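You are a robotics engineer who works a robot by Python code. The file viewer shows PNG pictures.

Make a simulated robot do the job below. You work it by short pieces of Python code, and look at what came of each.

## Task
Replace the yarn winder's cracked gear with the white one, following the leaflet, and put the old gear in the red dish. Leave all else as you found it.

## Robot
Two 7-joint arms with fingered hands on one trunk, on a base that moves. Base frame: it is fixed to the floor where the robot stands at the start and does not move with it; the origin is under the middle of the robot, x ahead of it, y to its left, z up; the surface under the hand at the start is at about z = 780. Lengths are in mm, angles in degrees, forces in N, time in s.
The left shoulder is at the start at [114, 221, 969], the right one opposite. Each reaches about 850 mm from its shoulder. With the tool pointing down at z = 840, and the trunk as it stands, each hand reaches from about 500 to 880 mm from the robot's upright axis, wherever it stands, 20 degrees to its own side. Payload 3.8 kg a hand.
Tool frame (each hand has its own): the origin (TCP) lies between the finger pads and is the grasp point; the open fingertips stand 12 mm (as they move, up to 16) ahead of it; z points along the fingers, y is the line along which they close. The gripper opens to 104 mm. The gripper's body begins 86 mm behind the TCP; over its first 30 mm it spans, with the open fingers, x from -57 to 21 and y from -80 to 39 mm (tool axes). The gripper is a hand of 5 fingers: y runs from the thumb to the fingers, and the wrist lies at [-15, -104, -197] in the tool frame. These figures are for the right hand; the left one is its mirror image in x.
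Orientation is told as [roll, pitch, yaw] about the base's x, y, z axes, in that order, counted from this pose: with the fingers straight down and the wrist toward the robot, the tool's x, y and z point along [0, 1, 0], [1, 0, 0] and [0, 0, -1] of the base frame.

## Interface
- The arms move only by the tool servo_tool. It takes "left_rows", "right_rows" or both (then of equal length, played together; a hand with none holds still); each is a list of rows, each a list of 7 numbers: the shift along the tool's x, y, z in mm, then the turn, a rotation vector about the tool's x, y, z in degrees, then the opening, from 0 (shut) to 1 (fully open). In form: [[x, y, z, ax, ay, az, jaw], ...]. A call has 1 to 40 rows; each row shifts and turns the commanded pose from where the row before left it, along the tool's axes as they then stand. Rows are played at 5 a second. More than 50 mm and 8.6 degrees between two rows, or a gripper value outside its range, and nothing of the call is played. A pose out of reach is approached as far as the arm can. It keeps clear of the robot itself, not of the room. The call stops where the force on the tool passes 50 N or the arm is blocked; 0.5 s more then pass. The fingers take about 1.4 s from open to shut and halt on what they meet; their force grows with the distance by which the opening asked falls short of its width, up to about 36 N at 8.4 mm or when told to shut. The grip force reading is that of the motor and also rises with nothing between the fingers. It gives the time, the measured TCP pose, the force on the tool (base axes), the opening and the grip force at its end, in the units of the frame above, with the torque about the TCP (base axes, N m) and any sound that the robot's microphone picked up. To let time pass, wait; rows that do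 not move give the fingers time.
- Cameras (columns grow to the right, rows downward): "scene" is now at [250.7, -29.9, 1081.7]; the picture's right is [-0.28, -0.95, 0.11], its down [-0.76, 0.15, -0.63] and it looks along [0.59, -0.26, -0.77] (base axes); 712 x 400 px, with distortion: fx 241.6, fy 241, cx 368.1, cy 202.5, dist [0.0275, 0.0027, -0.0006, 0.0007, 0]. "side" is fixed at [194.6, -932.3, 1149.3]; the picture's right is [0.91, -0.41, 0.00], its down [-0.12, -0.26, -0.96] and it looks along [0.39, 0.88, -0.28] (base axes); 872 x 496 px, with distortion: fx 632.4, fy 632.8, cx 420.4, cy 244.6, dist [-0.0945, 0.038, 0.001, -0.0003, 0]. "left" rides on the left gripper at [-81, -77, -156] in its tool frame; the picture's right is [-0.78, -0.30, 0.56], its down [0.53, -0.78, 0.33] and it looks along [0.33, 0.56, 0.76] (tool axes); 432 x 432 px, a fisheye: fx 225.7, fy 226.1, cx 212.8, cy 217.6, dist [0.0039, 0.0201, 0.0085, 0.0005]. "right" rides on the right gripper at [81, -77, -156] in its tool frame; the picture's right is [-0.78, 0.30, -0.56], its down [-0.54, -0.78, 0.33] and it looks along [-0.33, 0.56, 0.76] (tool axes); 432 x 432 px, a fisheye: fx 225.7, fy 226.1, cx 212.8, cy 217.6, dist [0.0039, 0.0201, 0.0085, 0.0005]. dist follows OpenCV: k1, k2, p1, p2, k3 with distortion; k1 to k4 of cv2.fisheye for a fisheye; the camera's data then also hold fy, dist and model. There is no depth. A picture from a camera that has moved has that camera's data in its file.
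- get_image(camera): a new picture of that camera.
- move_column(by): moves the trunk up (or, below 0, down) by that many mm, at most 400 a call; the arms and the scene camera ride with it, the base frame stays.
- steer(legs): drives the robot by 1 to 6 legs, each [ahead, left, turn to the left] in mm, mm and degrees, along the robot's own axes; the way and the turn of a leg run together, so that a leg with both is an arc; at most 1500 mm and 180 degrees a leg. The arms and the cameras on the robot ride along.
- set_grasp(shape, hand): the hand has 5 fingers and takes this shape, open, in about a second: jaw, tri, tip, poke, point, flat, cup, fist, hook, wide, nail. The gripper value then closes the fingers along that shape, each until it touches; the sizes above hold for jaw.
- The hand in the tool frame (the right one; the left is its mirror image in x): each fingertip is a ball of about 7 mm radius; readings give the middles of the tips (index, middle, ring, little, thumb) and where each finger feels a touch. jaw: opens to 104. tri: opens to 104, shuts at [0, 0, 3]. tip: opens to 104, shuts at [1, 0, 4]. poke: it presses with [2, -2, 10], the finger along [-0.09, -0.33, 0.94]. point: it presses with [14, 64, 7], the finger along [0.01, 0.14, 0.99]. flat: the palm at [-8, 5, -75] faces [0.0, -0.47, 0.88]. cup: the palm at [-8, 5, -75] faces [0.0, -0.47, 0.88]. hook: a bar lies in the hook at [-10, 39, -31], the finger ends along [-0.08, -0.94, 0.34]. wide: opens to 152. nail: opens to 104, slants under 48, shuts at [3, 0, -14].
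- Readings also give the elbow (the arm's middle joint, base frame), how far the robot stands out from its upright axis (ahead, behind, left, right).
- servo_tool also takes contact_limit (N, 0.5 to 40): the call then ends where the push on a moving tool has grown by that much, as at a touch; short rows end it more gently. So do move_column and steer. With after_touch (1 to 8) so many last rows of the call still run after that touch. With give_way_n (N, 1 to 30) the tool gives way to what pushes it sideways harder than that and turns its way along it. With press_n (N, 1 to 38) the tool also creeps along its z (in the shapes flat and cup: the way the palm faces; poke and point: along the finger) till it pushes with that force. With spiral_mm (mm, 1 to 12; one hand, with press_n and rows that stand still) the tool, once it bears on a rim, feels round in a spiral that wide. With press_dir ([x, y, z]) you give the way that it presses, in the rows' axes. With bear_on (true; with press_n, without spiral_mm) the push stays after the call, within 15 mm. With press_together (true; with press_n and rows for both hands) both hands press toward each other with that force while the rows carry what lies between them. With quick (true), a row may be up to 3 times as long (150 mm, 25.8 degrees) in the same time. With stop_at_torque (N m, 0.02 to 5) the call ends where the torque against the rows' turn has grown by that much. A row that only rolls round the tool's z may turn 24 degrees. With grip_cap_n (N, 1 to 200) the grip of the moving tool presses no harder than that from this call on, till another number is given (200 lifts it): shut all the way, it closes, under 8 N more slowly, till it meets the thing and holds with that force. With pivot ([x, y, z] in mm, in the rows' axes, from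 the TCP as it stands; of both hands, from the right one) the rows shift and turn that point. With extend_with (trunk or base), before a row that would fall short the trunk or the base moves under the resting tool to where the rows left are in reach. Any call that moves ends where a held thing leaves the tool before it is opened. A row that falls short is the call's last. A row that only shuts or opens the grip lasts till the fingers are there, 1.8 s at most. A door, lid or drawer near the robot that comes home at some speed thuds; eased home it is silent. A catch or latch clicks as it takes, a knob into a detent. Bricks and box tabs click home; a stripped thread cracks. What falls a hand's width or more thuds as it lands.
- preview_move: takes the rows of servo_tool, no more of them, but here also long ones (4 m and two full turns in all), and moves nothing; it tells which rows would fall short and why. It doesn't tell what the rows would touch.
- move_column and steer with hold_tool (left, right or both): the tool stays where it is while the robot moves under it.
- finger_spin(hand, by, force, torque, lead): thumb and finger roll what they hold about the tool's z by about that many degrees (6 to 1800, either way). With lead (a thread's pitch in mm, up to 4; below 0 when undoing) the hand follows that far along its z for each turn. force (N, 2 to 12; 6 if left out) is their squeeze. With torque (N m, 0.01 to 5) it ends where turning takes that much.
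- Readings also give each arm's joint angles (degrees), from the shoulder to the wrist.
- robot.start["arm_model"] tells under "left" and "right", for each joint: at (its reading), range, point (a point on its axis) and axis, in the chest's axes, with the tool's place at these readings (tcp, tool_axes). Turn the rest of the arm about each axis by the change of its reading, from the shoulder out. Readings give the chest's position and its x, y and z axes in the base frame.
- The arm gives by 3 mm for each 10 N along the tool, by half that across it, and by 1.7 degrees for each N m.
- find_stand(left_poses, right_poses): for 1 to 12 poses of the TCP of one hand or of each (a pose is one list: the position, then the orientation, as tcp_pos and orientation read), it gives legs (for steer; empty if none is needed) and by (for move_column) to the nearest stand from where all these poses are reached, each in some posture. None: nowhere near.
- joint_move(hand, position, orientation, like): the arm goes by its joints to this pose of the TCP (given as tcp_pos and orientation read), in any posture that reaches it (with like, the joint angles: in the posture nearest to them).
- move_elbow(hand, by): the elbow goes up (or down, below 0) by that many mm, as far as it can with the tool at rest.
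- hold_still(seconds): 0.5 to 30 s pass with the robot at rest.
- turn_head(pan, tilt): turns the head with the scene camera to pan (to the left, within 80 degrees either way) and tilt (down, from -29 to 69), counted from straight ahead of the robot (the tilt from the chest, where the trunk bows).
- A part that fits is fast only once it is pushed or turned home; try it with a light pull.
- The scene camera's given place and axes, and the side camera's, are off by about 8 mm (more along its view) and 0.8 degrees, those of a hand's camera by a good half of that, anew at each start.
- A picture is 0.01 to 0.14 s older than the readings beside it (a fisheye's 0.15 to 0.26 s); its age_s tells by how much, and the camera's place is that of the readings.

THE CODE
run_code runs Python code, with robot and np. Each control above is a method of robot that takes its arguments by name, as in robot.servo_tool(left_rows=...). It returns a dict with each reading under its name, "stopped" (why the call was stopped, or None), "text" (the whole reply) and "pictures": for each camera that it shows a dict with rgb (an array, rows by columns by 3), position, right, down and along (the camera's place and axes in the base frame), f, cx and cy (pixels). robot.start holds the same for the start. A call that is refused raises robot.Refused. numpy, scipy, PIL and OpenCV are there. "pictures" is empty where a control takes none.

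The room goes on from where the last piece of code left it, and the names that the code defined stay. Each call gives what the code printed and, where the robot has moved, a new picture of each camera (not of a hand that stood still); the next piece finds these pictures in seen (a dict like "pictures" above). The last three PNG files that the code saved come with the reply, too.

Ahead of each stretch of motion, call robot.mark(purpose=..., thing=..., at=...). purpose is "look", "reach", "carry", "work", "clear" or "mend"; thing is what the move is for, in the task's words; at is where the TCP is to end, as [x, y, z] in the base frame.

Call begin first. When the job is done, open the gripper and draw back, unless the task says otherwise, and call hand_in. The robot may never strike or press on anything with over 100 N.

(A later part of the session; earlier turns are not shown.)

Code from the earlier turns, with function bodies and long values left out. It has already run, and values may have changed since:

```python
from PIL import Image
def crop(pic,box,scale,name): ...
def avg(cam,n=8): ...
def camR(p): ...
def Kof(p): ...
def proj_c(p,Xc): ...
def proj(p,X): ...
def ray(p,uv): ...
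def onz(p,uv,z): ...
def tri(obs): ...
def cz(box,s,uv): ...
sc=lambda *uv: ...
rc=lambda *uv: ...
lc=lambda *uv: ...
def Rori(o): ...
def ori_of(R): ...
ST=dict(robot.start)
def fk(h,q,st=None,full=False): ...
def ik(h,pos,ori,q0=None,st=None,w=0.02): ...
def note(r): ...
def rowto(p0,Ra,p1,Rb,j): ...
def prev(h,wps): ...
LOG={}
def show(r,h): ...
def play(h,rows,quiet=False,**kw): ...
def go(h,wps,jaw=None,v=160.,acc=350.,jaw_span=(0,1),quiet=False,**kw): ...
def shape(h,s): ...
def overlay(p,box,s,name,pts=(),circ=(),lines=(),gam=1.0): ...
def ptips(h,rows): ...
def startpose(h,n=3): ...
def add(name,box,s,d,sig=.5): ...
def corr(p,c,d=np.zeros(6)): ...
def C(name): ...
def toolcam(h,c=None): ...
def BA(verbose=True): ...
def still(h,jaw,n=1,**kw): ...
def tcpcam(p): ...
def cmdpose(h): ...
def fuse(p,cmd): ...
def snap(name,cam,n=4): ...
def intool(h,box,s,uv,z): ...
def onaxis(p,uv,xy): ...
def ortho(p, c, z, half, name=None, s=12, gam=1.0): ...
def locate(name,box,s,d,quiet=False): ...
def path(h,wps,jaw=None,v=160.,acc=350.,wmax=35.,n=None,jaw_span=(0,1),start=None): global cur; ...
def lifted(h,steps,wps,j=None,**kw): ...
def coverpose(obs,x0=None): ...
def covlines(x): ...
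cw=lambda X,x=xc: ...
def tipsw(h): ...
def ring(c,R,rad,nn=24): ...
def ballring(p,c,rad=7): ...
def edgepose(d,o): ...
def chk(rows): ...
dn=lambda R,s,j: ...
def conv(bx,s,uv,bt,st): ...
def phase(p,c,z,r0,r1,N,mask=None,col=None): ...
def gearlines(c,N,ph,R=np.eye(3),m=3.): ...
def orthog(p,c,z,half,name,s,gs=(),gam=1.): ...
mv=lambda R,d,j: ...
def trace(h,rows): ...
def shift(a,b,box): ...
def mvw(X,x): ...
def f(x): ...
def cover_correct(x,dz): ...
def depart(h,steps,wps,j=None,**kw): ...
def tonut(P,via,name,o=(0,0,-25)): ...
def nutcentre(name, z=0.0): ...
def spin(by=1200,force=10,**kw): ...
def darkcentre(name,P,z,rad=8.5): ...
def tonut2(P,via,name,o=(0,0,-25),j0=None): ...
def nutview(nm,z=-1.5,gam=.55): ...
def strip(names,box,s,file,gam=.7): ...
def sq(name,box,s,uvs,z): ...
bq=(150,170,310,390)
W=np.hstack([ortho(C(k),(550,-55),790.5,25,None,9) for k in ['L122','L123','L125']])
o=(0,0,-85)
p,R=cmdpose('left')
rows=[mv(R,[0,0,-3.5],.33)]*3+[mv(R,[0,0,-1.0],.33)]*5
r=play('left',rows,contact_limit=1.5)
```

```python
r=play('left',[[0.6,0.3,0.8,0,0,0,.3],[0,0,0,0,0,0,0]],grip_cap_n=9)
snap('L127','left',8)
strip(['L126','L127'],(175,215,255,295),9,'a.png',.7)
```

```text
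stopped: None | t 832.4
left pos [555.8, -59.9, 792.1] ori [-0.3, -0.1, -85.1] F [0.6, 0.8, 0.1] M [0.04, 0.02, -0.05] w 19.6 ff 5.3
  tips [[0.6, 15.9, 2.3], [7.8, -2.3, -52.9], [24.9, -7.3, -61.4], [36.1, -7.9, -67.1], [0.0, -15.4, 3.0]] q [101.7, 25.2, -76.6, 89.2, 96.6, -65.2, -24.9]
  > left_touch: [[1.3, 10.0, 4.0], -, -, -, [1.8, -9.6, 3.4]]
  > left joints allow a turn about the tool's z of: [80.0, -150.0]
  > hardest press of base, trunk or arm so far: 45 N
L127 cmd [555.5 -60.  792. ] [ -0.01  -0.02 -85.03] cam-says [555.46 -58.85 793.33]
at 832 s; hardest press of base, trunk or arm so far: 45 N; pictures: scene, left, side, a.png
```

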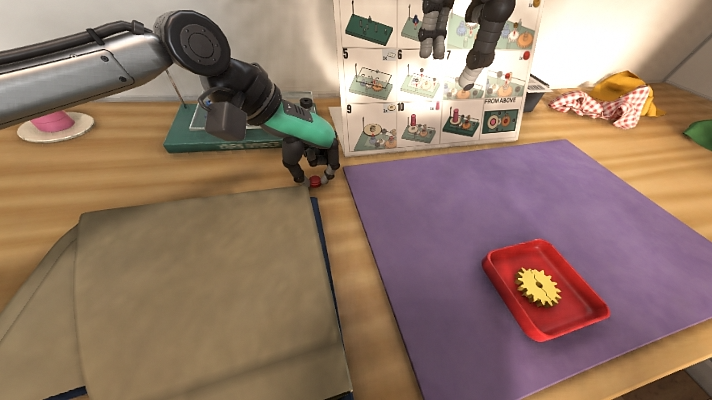

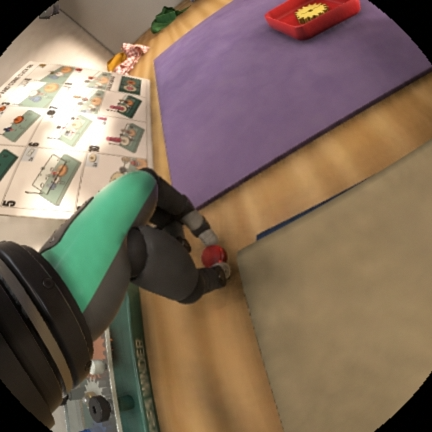

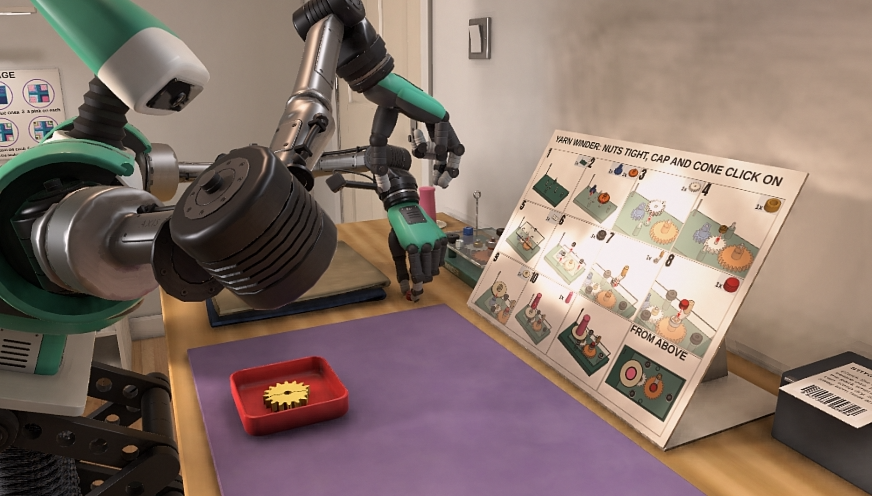

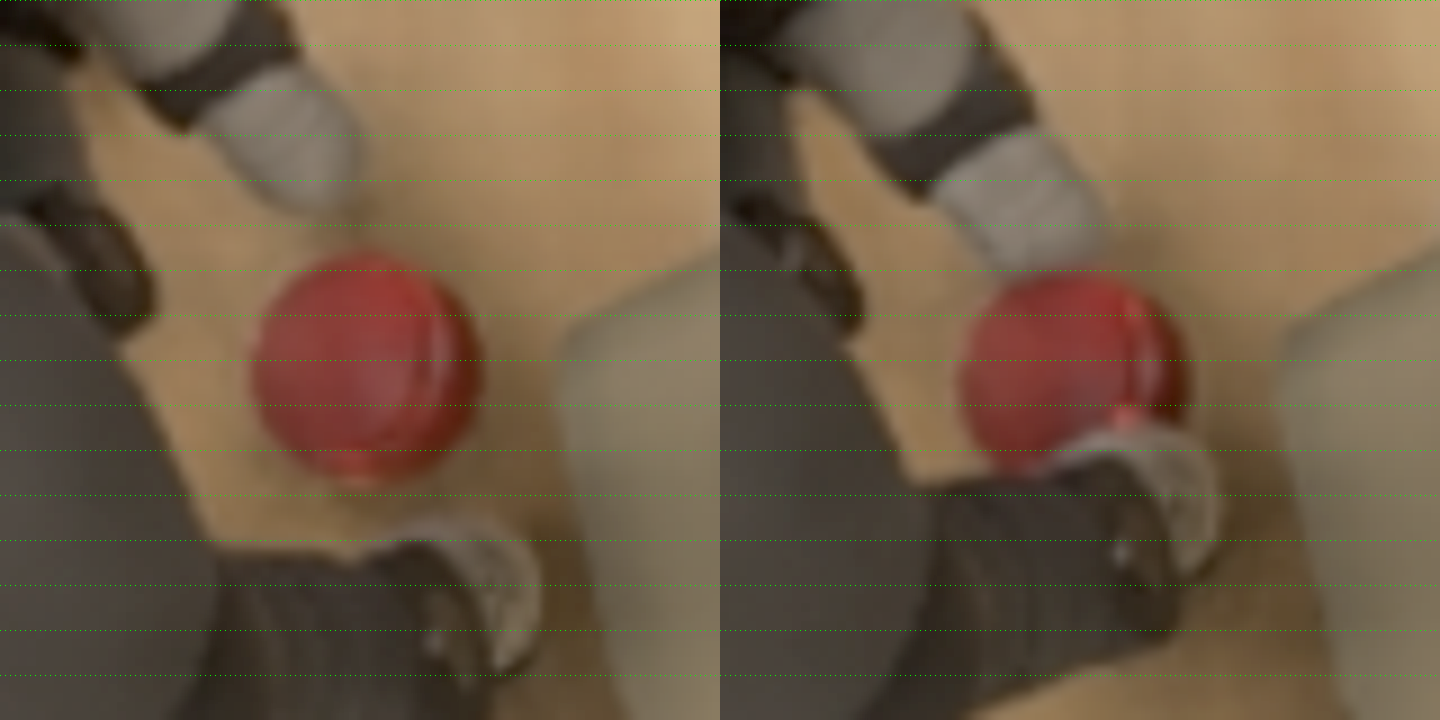

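```python
robot.mark(purpose='carry',thing='red cap',at=[737.,-4.,851.])
p,R=cmdpose('left')
r=play('left',[mv(R,[0,0,s],0) for s in (1.5,2.5,4)])
assert not r['stopped'] and ST['left_gripper_width']>14
T=ST['left_touch'];F=ST['left_fingertips']
dz=(T[0][2]+T[4][2]-F[0][2]-F[4][2])/2;dx=(T[0][0]+T[4][0]-F[0][0]-F[4][0])/2;print('dz,dx',dz,dx)
assert dz<2.0 and abs(dx)<2.3
o=(0,0,-60)
r=depart('left',[],[((556,-59,820),(0,0,-85)),((566,-54,856),(0,0,-82)),((640,-28,882),(0,0,-68)),((726,-6,880),o),((735.4,-5.0,863),o)],j=0,v=130,acc=220)
still('left',0,2,quiet=True)
snap('L128','left',8);snap('S128','scene',6);snap('D128','side',4)
strip(['L127','L128'],(180,220,260,300),9,'a.png',.7)
crop(LOG['S128'],(245,70,295,120),18,'b.png');crop(LOG['D128'],(465,205,515,255),18,'c.png')
```

```text
stopped: None | t 833.5
left pos [555.4, -59.5, 800.9] ori [-0.3, -0.1, -85.1] F [-0.5, -0.3, 0.1] M [0.0, -0.05, 0.0] w 15.9 ff 7.1
  tips [[-1.2, 15.1, 4.1], [8.2, -2.3, -58.6], [25.2, -4.9, -64.9], [36.7, -4.8, -70.1], [0.0, -15.4, 3.2]] q [102.3, 25.2, -76.0, 89.2, 96.9, -66.0, -24.6]
  > left_touch: [[1.4, 9.9, 4.1], -, -, -, [1.6, -10.0, 4.0]]
  > left joints allow a turn about the tool's z of: [80.0, -150.0]
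  > hardest press of base, trunk or arm so far: 45 N
dz,dx 0.3999999999999999 2.1
stopped: None | t 836.5
left pos [735.6, -5.5, 863.3] ori [0.1, 0.0, -60.1] F [-0.4, -0.2, -0.7] M [0.0, 0.0, -0.02] w 16.4 ff 8.7
  tips [[-0.9, 14.2, 3.8], [8.2, -2.3, -58.6], [25.2, -4.9, -64.9], [36.7, -4.8, -70.1], [0.0, -15.4, 3.2]] q [112.3, 6.8, -71.8, 38.0, 94.9, -70.3, -31.4]
  > left_touch: [[0.8, 9.7, 3.9], -, -, -, [2.5, -10.1, 2.7]]
  > left joints allow a turn about the tool's z of: [10.0, -100.0]
  > hardest press of base, trunk or arm so far: 45 N
L128 cmd [735.25  -5.   863.  ] [  0.     0.02 -59.98] cam-says [736.17  -5.16 862.94]
at 837 s; hardest press of base, trunk or arm so far: 45 N; pictures: scene, left, side, a.png, b.png, c.png
```

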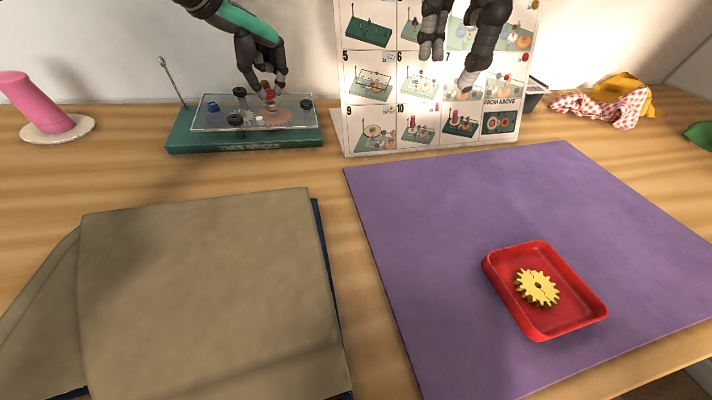

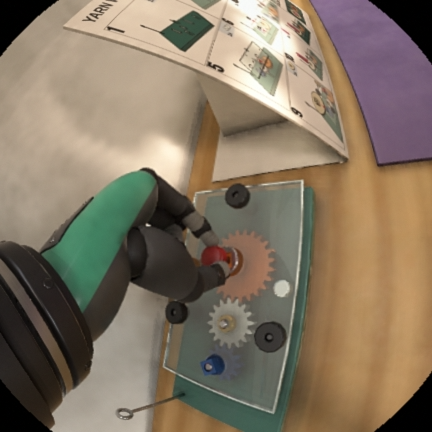

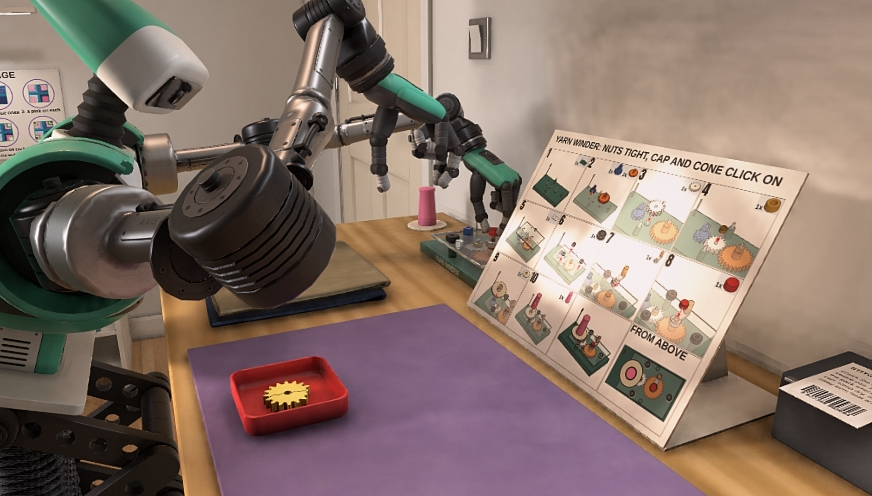

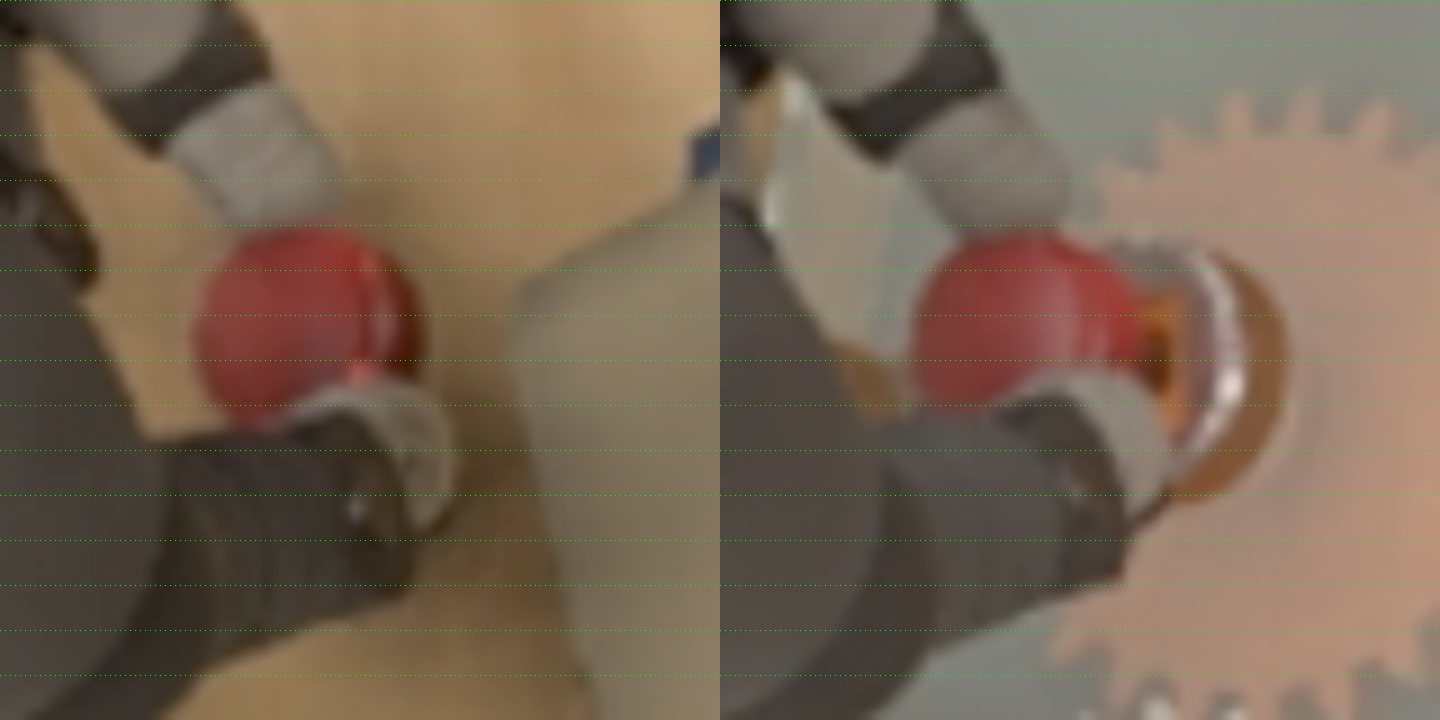

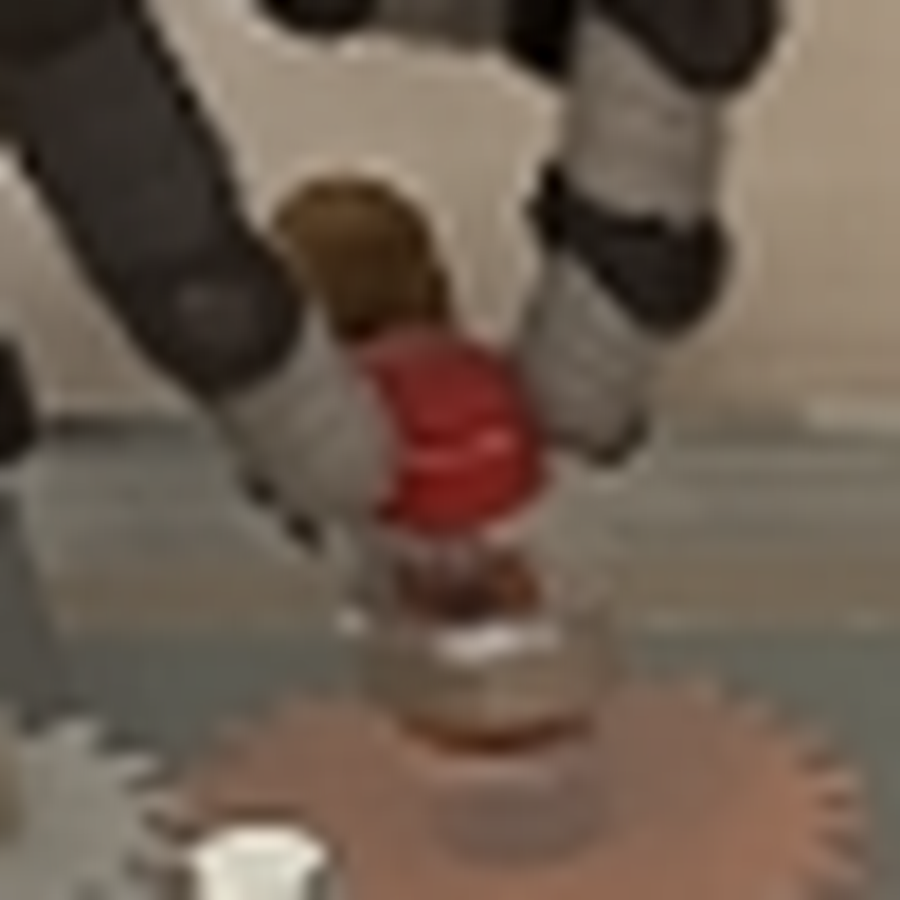

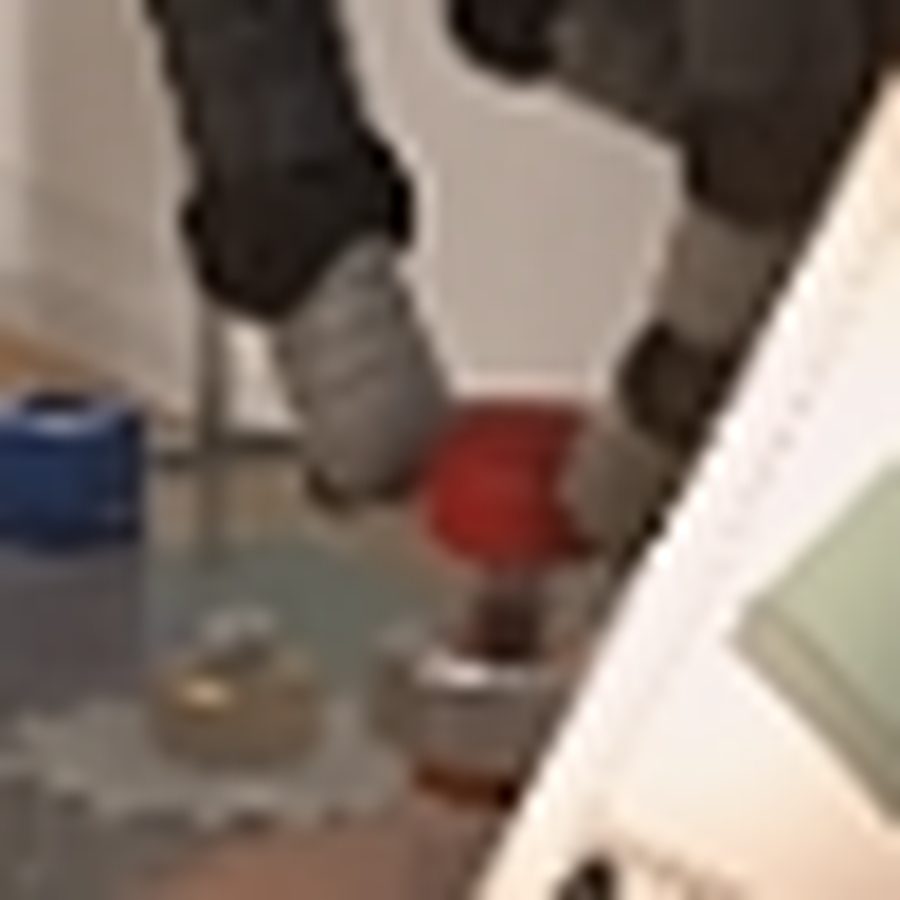

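```python
crop(LOG['L128'],bq,5,'a.png')
def big(name,box,s,gam=.8):
    return np.array(Image.fromarray((255*(LOG[name]['rgb']/255.)**gam).astype(np.uint8)).crop(box).resize(((box[2]-box[0])*s,(box[3]-box[1])*s),Image.BICUBIC))
bc=(196,240,236,274)
Image.fromarray(np.hstack([big('L126',bc,18),big('L128',bc,18)])).save('b.png')
Image.fromarray(np.hstack([big('S128',(258,84,282,114),28),big('D128',(481,222,505,252),28)])).save('c.png')
```

```text
at 837 s; hardest press of base, trunk or arm so far: 45 N; pictures: a.png, b.png, c.png
```

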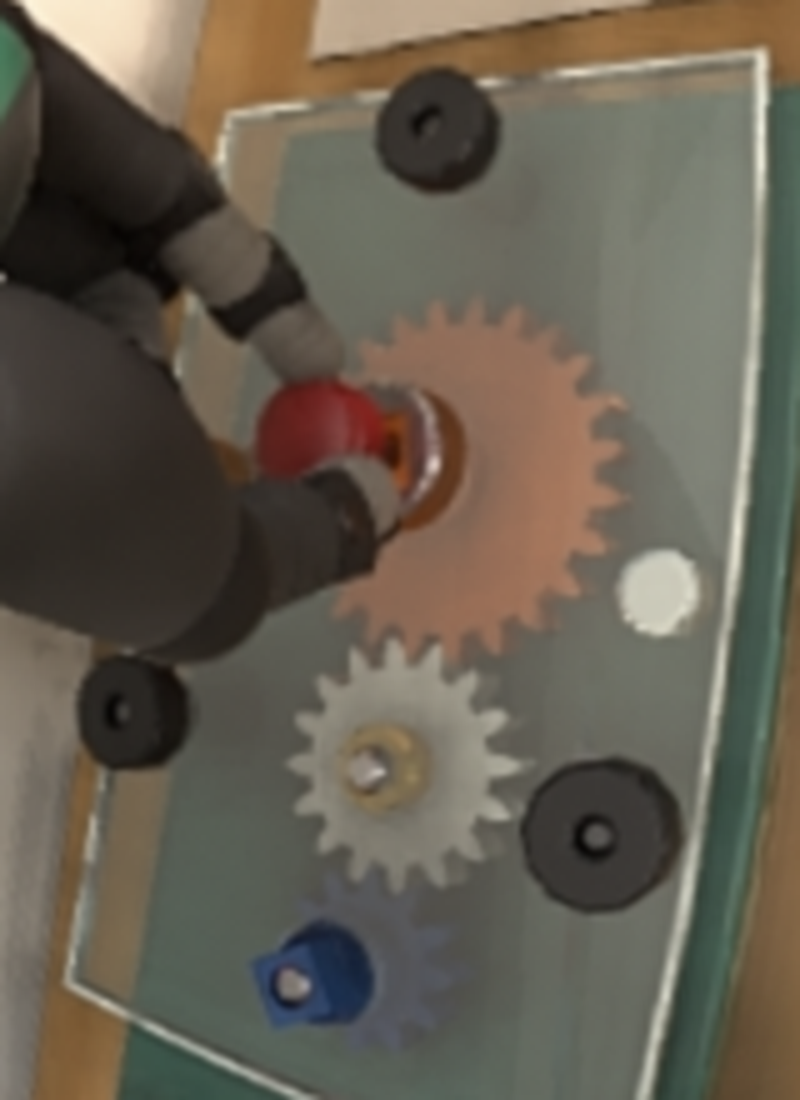

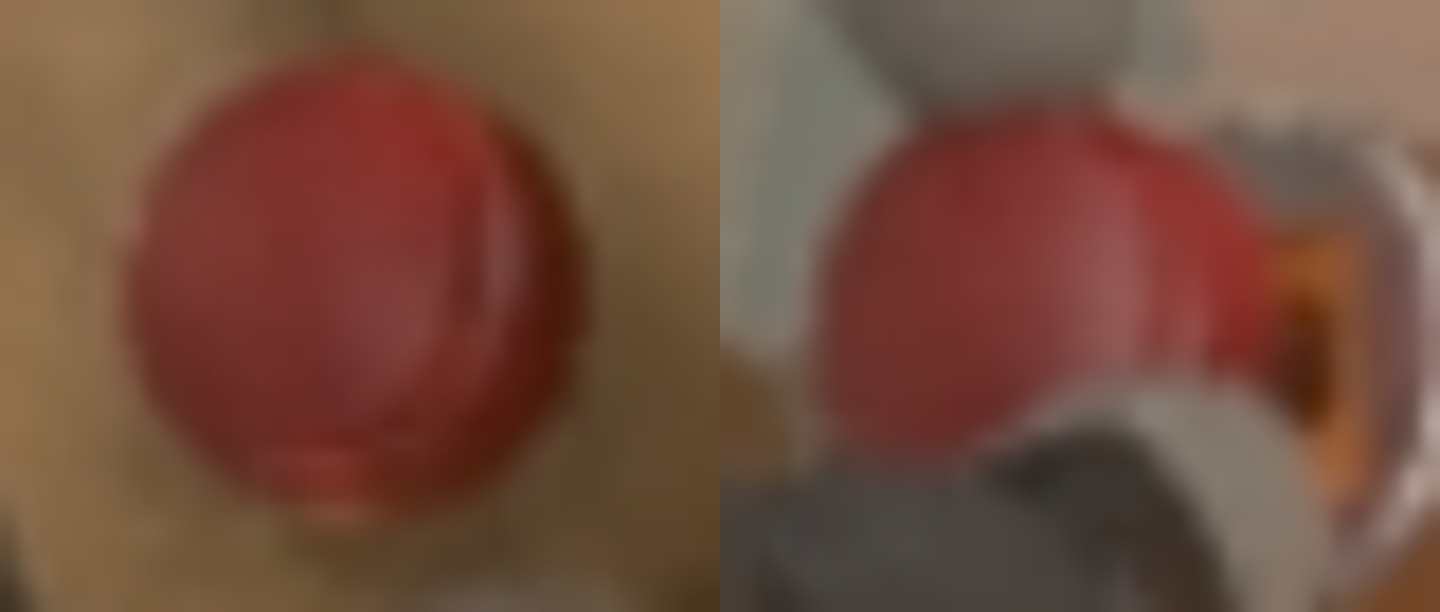

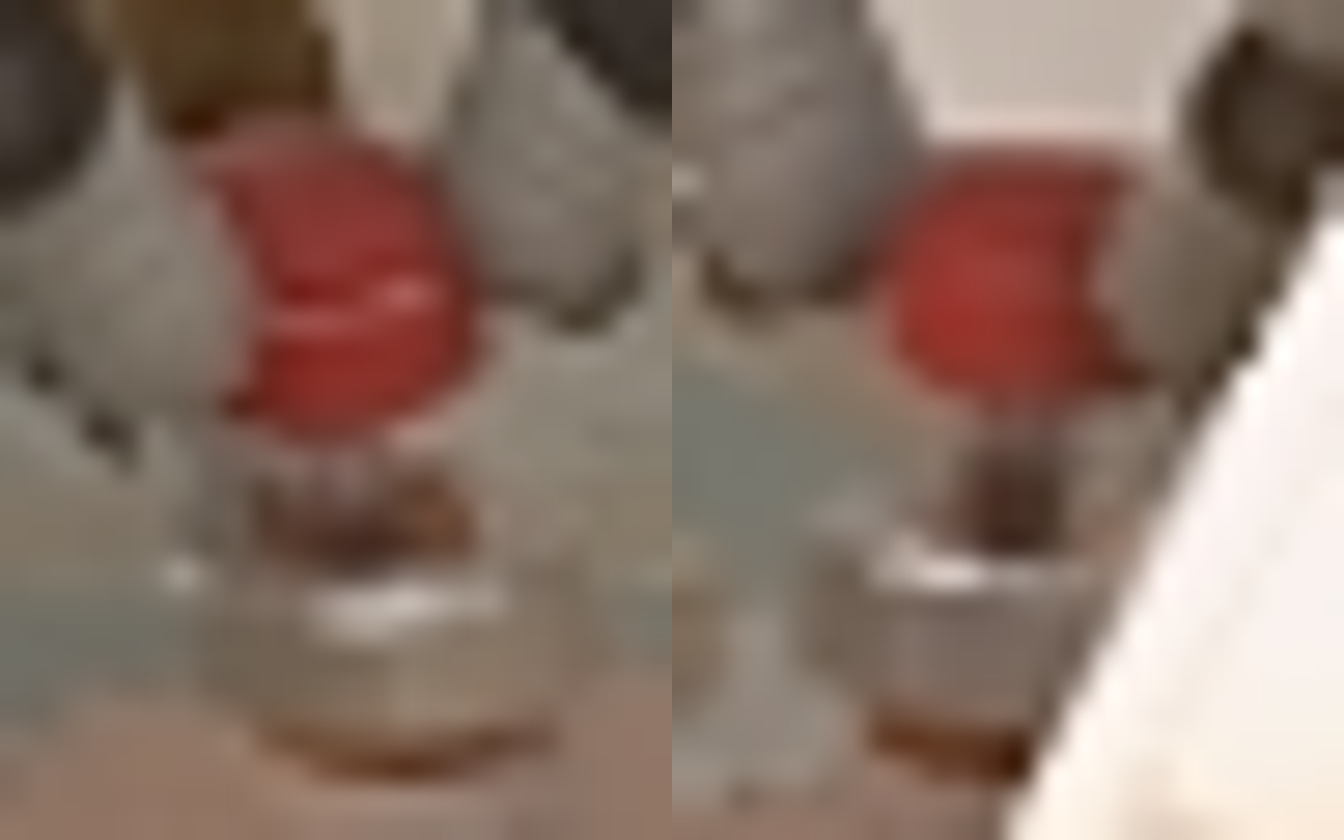

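```python
t,Rt=locate('L128',bq,5,{'nutR':(429,121),'nutF':(595,835),'nutB':(119,711),'pinBlue':(291,984),'pinI':(365,770)})
for tz in (1,2,3):
    c=intool('left',bc,18,(980-720,312),tz);print(tz,c,Rt@c+t)
# hub rim as a check of the pin's place
overlay(C('L128'),(196,236,256,286),18,'a.png',circ=[((737.25,-4.2,839.5),14),((737.25,-4.2,829),14)],pts=[(737.25,-4.2,845.6)],gam=.75)
cc=Rt@intool('left',bc,18,(260,312),2)+t
cs=[(cc,9.7),(cc-[0,0,3],10.3),(cc-[0,0,10.3],10.3),((737.25,-4.2,839.5),14)]
overlay(C('S128'),(258,84,282,114),28,'b.png',circ=cs,gam=.8)
overlay(C('D128'),(481,222,505,252),28,'c.png',circ=cs,gam=.8)
```

```text
L128 shift [ 0.33 -0.06  0.11 -0.03 -0.02  0.03] res px [-0.4 -0.1 -0.1  0.2 -0.3  0.   0.2 -0.4  0.5  0.1]
  true TCP [735.99  -5.24 863.17] [  0.03  -0.03 -60.02]  minus cmd [ 0.74 -0.24  0.17]
1 [ 4.13 -0.37  1.  ] [739.38  -2.86 862.17]
2 [4.66 0.15 2.  ] [740.1   -3.04 861.17]
3 [5.19 0.67 3.  ] [740.82  -3.23 860.18]
at 837 s; hardest press of base, trunk or arm so far: 45 N; pictures: a.png, b.png, c.png
```

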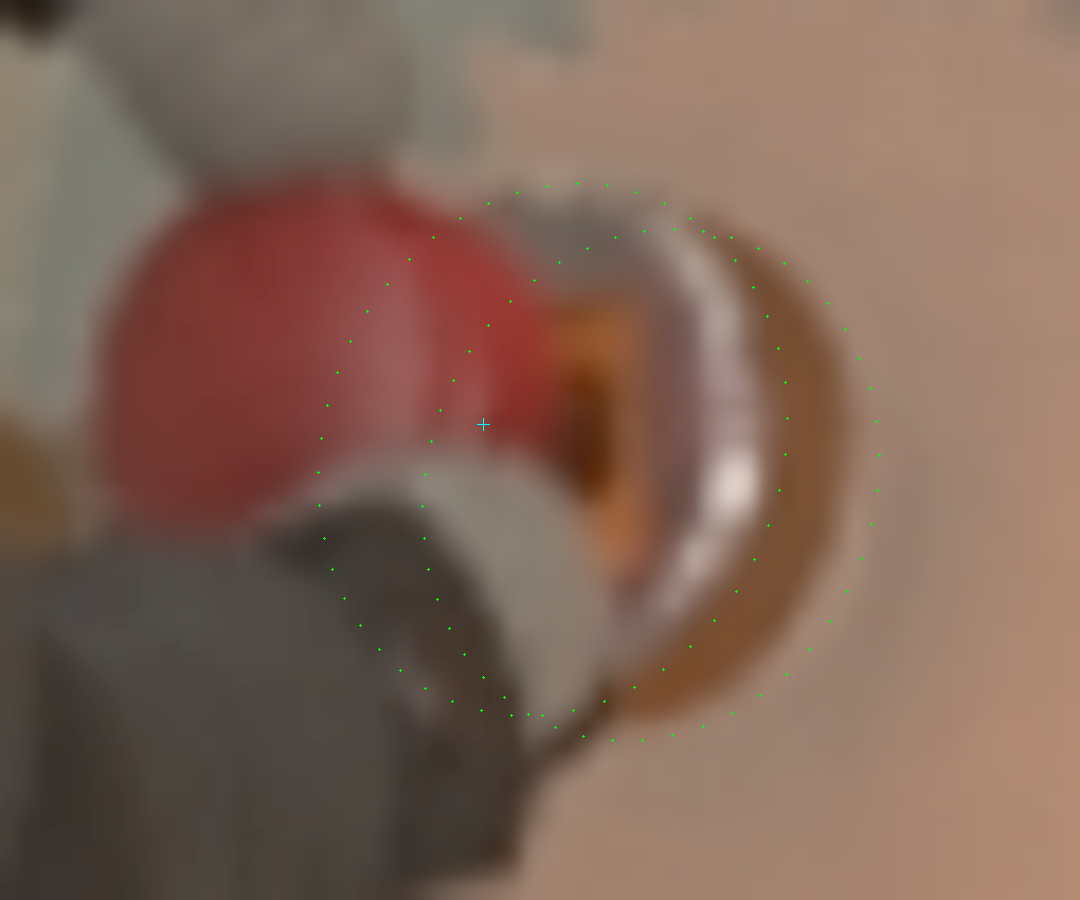

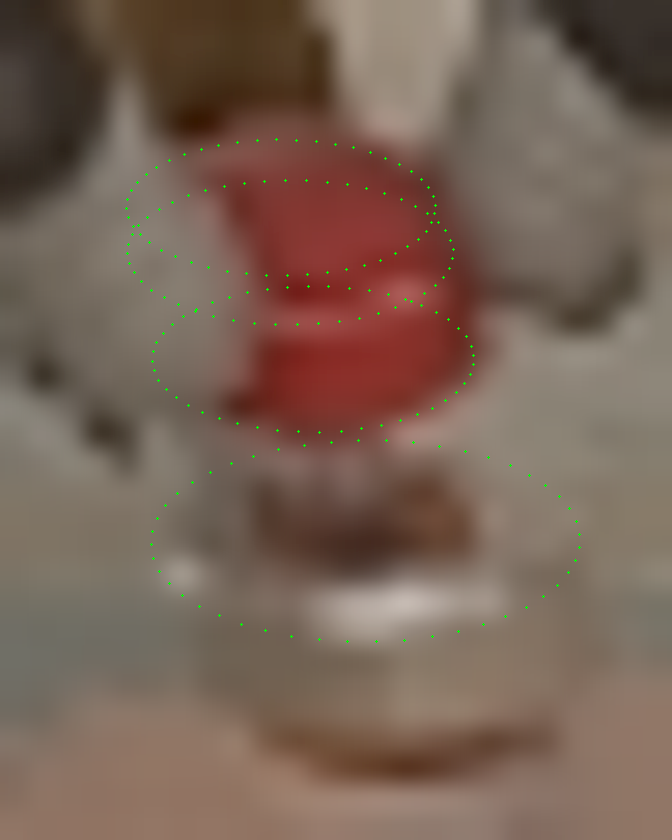

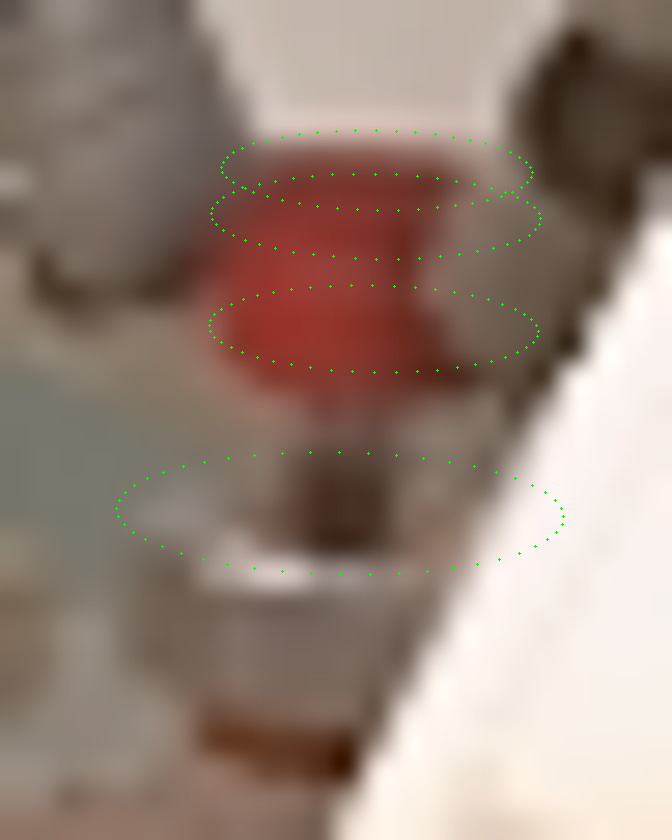

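```python
p,R=cmdpose('left')
rows=[mv(R,[-2.5,-0.7,-1.5],0)]+[mv(R,[0,0,-1.2],0)]*10
r=play('left',rows,contact_limit=3)
print(cmdpose('left')[0])
snap('L129','left',8);snap('S129','scene',6);snap('D129','side',4)
strip(['L128','L129'],(180,220,260,300),9,'a.png',.7)
Image.fromarray(np.hstack([big('S129',(258,84,282,114),28),big('D129',(481,222,505,252),28)])).save('c.png')
```

```text
stopped: stopped in row 11 (left hand): the force on the tool changed by as much as was asked; the commanded pose now lies on the row's line, as far along as the tool got | t 839.9
left pos [733.8, -6.6, 852.8] ori [0.0, 0.0, -60.0] F [-0.2, -0.4, 1.9] M [-0.01, 0.0, 0.02] w 16.7 ff 8.6
  tips [[-0.9, 14.2, 3.8], [8.2, -2.3, -58.6], [25.2, -4.9, -64.9], [36.7, -4.8, -70.1], [-0.6, -14.8, 3.6]] q [110.9, 8.0, -71.8, 40.6, 94.0, -69.3, -30.4]
  > left_touch: [[1.1, 10.0, 4.4], -, -, -, [0.9, -10.6, 3.3]]
  > left joints allow a turn about the tool's z of: [10.0, -100.0]
  > hardest press of base, trunk or arm so far: 45 N
  > stopped in row 11 (left hand): the force on the tool changed by as much as was asked; the commanded pose now lies on the row's line, as far along as the tool got
[732.9  -5.7 852. ]
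L129 cmd [732.9  -5.7 852. ] [ -0.01   0.   -60.  ] cam-says [734.59  -4.91 852.57]
at 840 s; hardest press of base, trunk or arm so far: 45 N; pictures: scene, left, side, a.png, c.png
```

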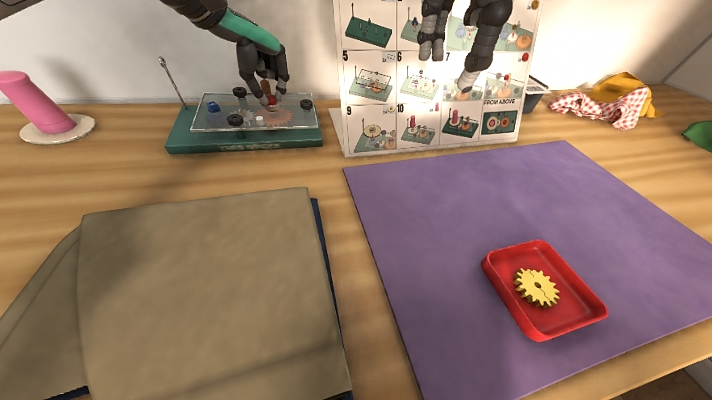

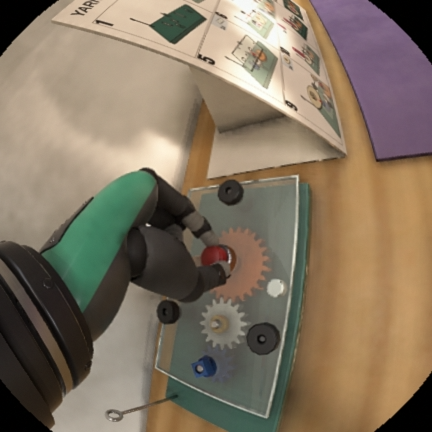

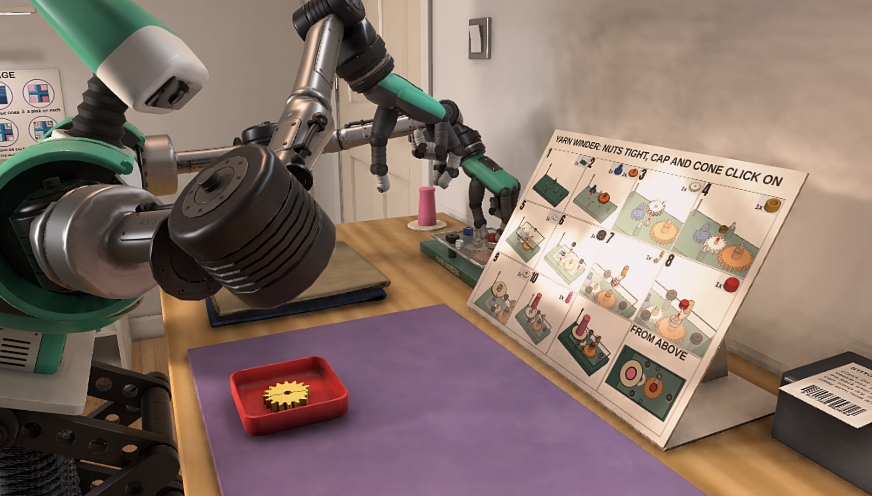

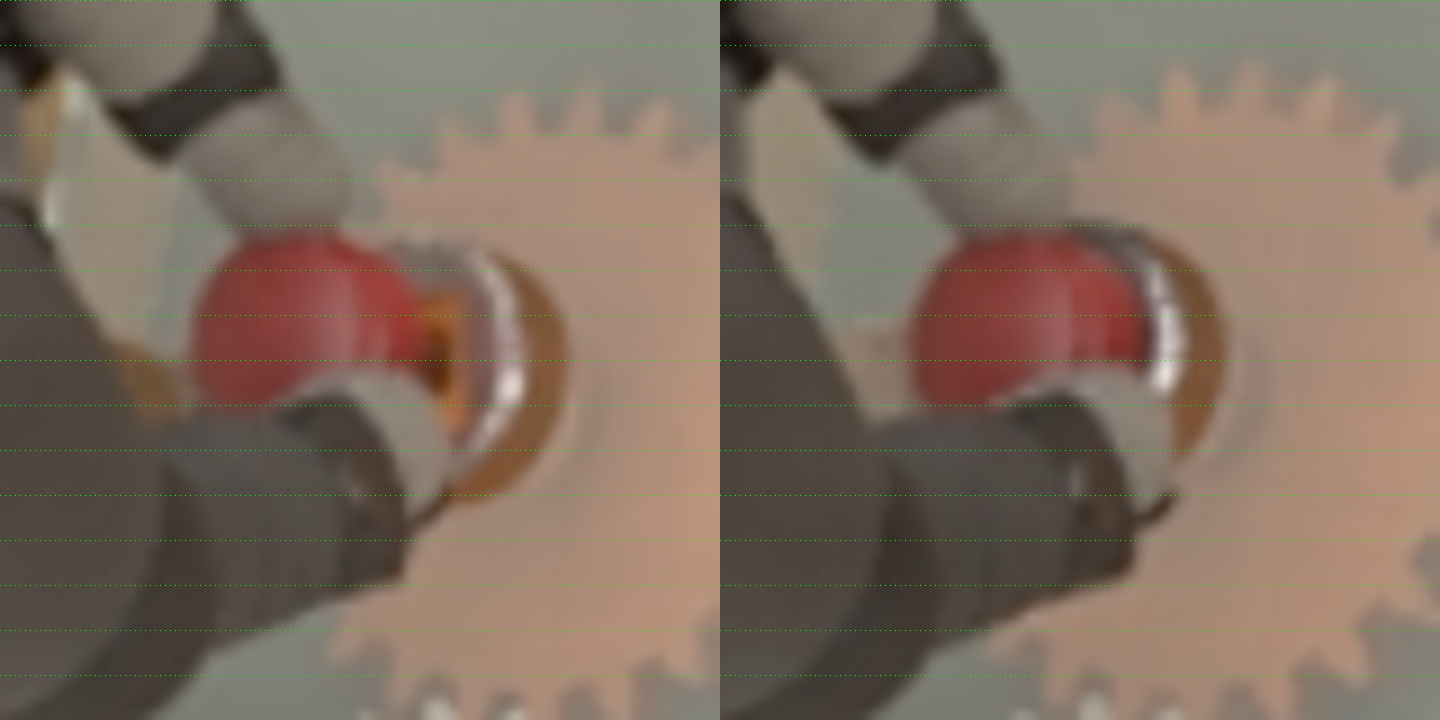

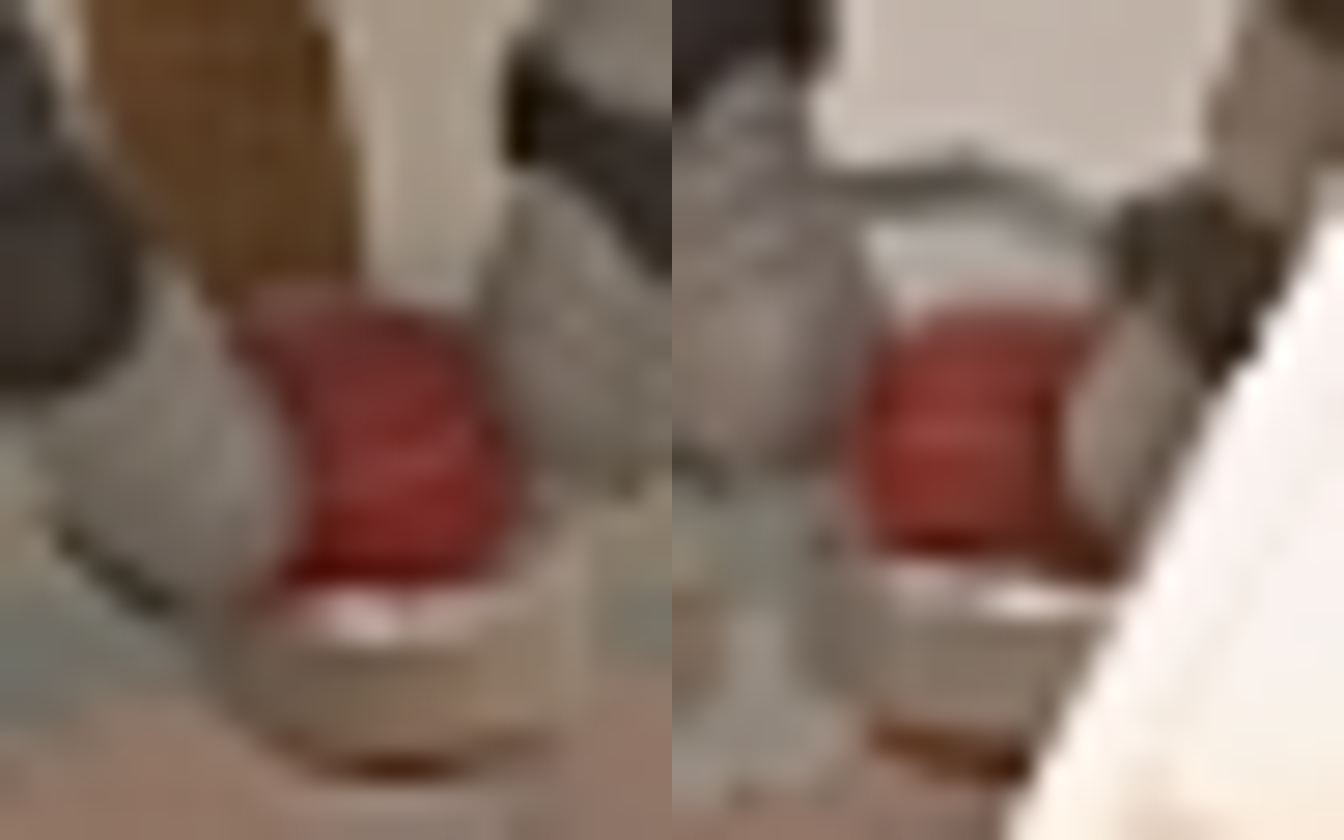

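```python
robot.mark(purpose='work',thing='red cap',at=[733.,-5.7,851.])
ST.pop('heard',None)
r=play('left',[[0,0,0,0,0,0,0]]*5,press_n=10,grip_cap_n=16)
print(cmdpose('left')[0],r.get('heard'))
snap('L130','left',8);snap('S130','scene',6);snap('D130','side',4)
strip(['L129','L130'],(180,220,260,300),9,'a.png',.7)
strip(['0side','D129','D130'],(481,222,505,252),20,'c.png',.8)
```

```text
stopped: None | t 841.0
left pos [732.2, -7.0, 850.3] ori [0.2, -0.2, -60.0] F [-1.2, -0.2, 6.6] M [0.01, 0.01, -0.05] w 16.2 ff 16.5
  tips [[-0.3, 14.6, 3.8], [8.2, -2.3, -58.6], [25.2, -4.9, -64.9], [36.7, -4.8, -70.1], [-0.4, -13.8, 2.3]] q [110.3, 8.4, -71.7, 41.5, 93.8, -68.9, -30.1]
  > left_mean force: [-0.79, 0.04, 5.63]
  > left_touch: [[0.9, 9.8, 2.9], -, -, -, [0.5, -8.5, 1.4]]
  > right_mean force: [0.16, 0.11, 0.01]
  > left joints allow a turn about the tool's z of: [10.0, -110.0]
  > hardest press of base, trunk or arm so far: 45 N
[733.2   -5.85 845.  ] None
L130 cmd [733.2   -5.85 845.  ] [ -0.     0.01 -59.97] cam-says [733.42  -5.51 848.65]
at 841 s; hardest press of base, trunk or arm so far: 45 N; pictures: scene, left, side, a.png, c.png
```

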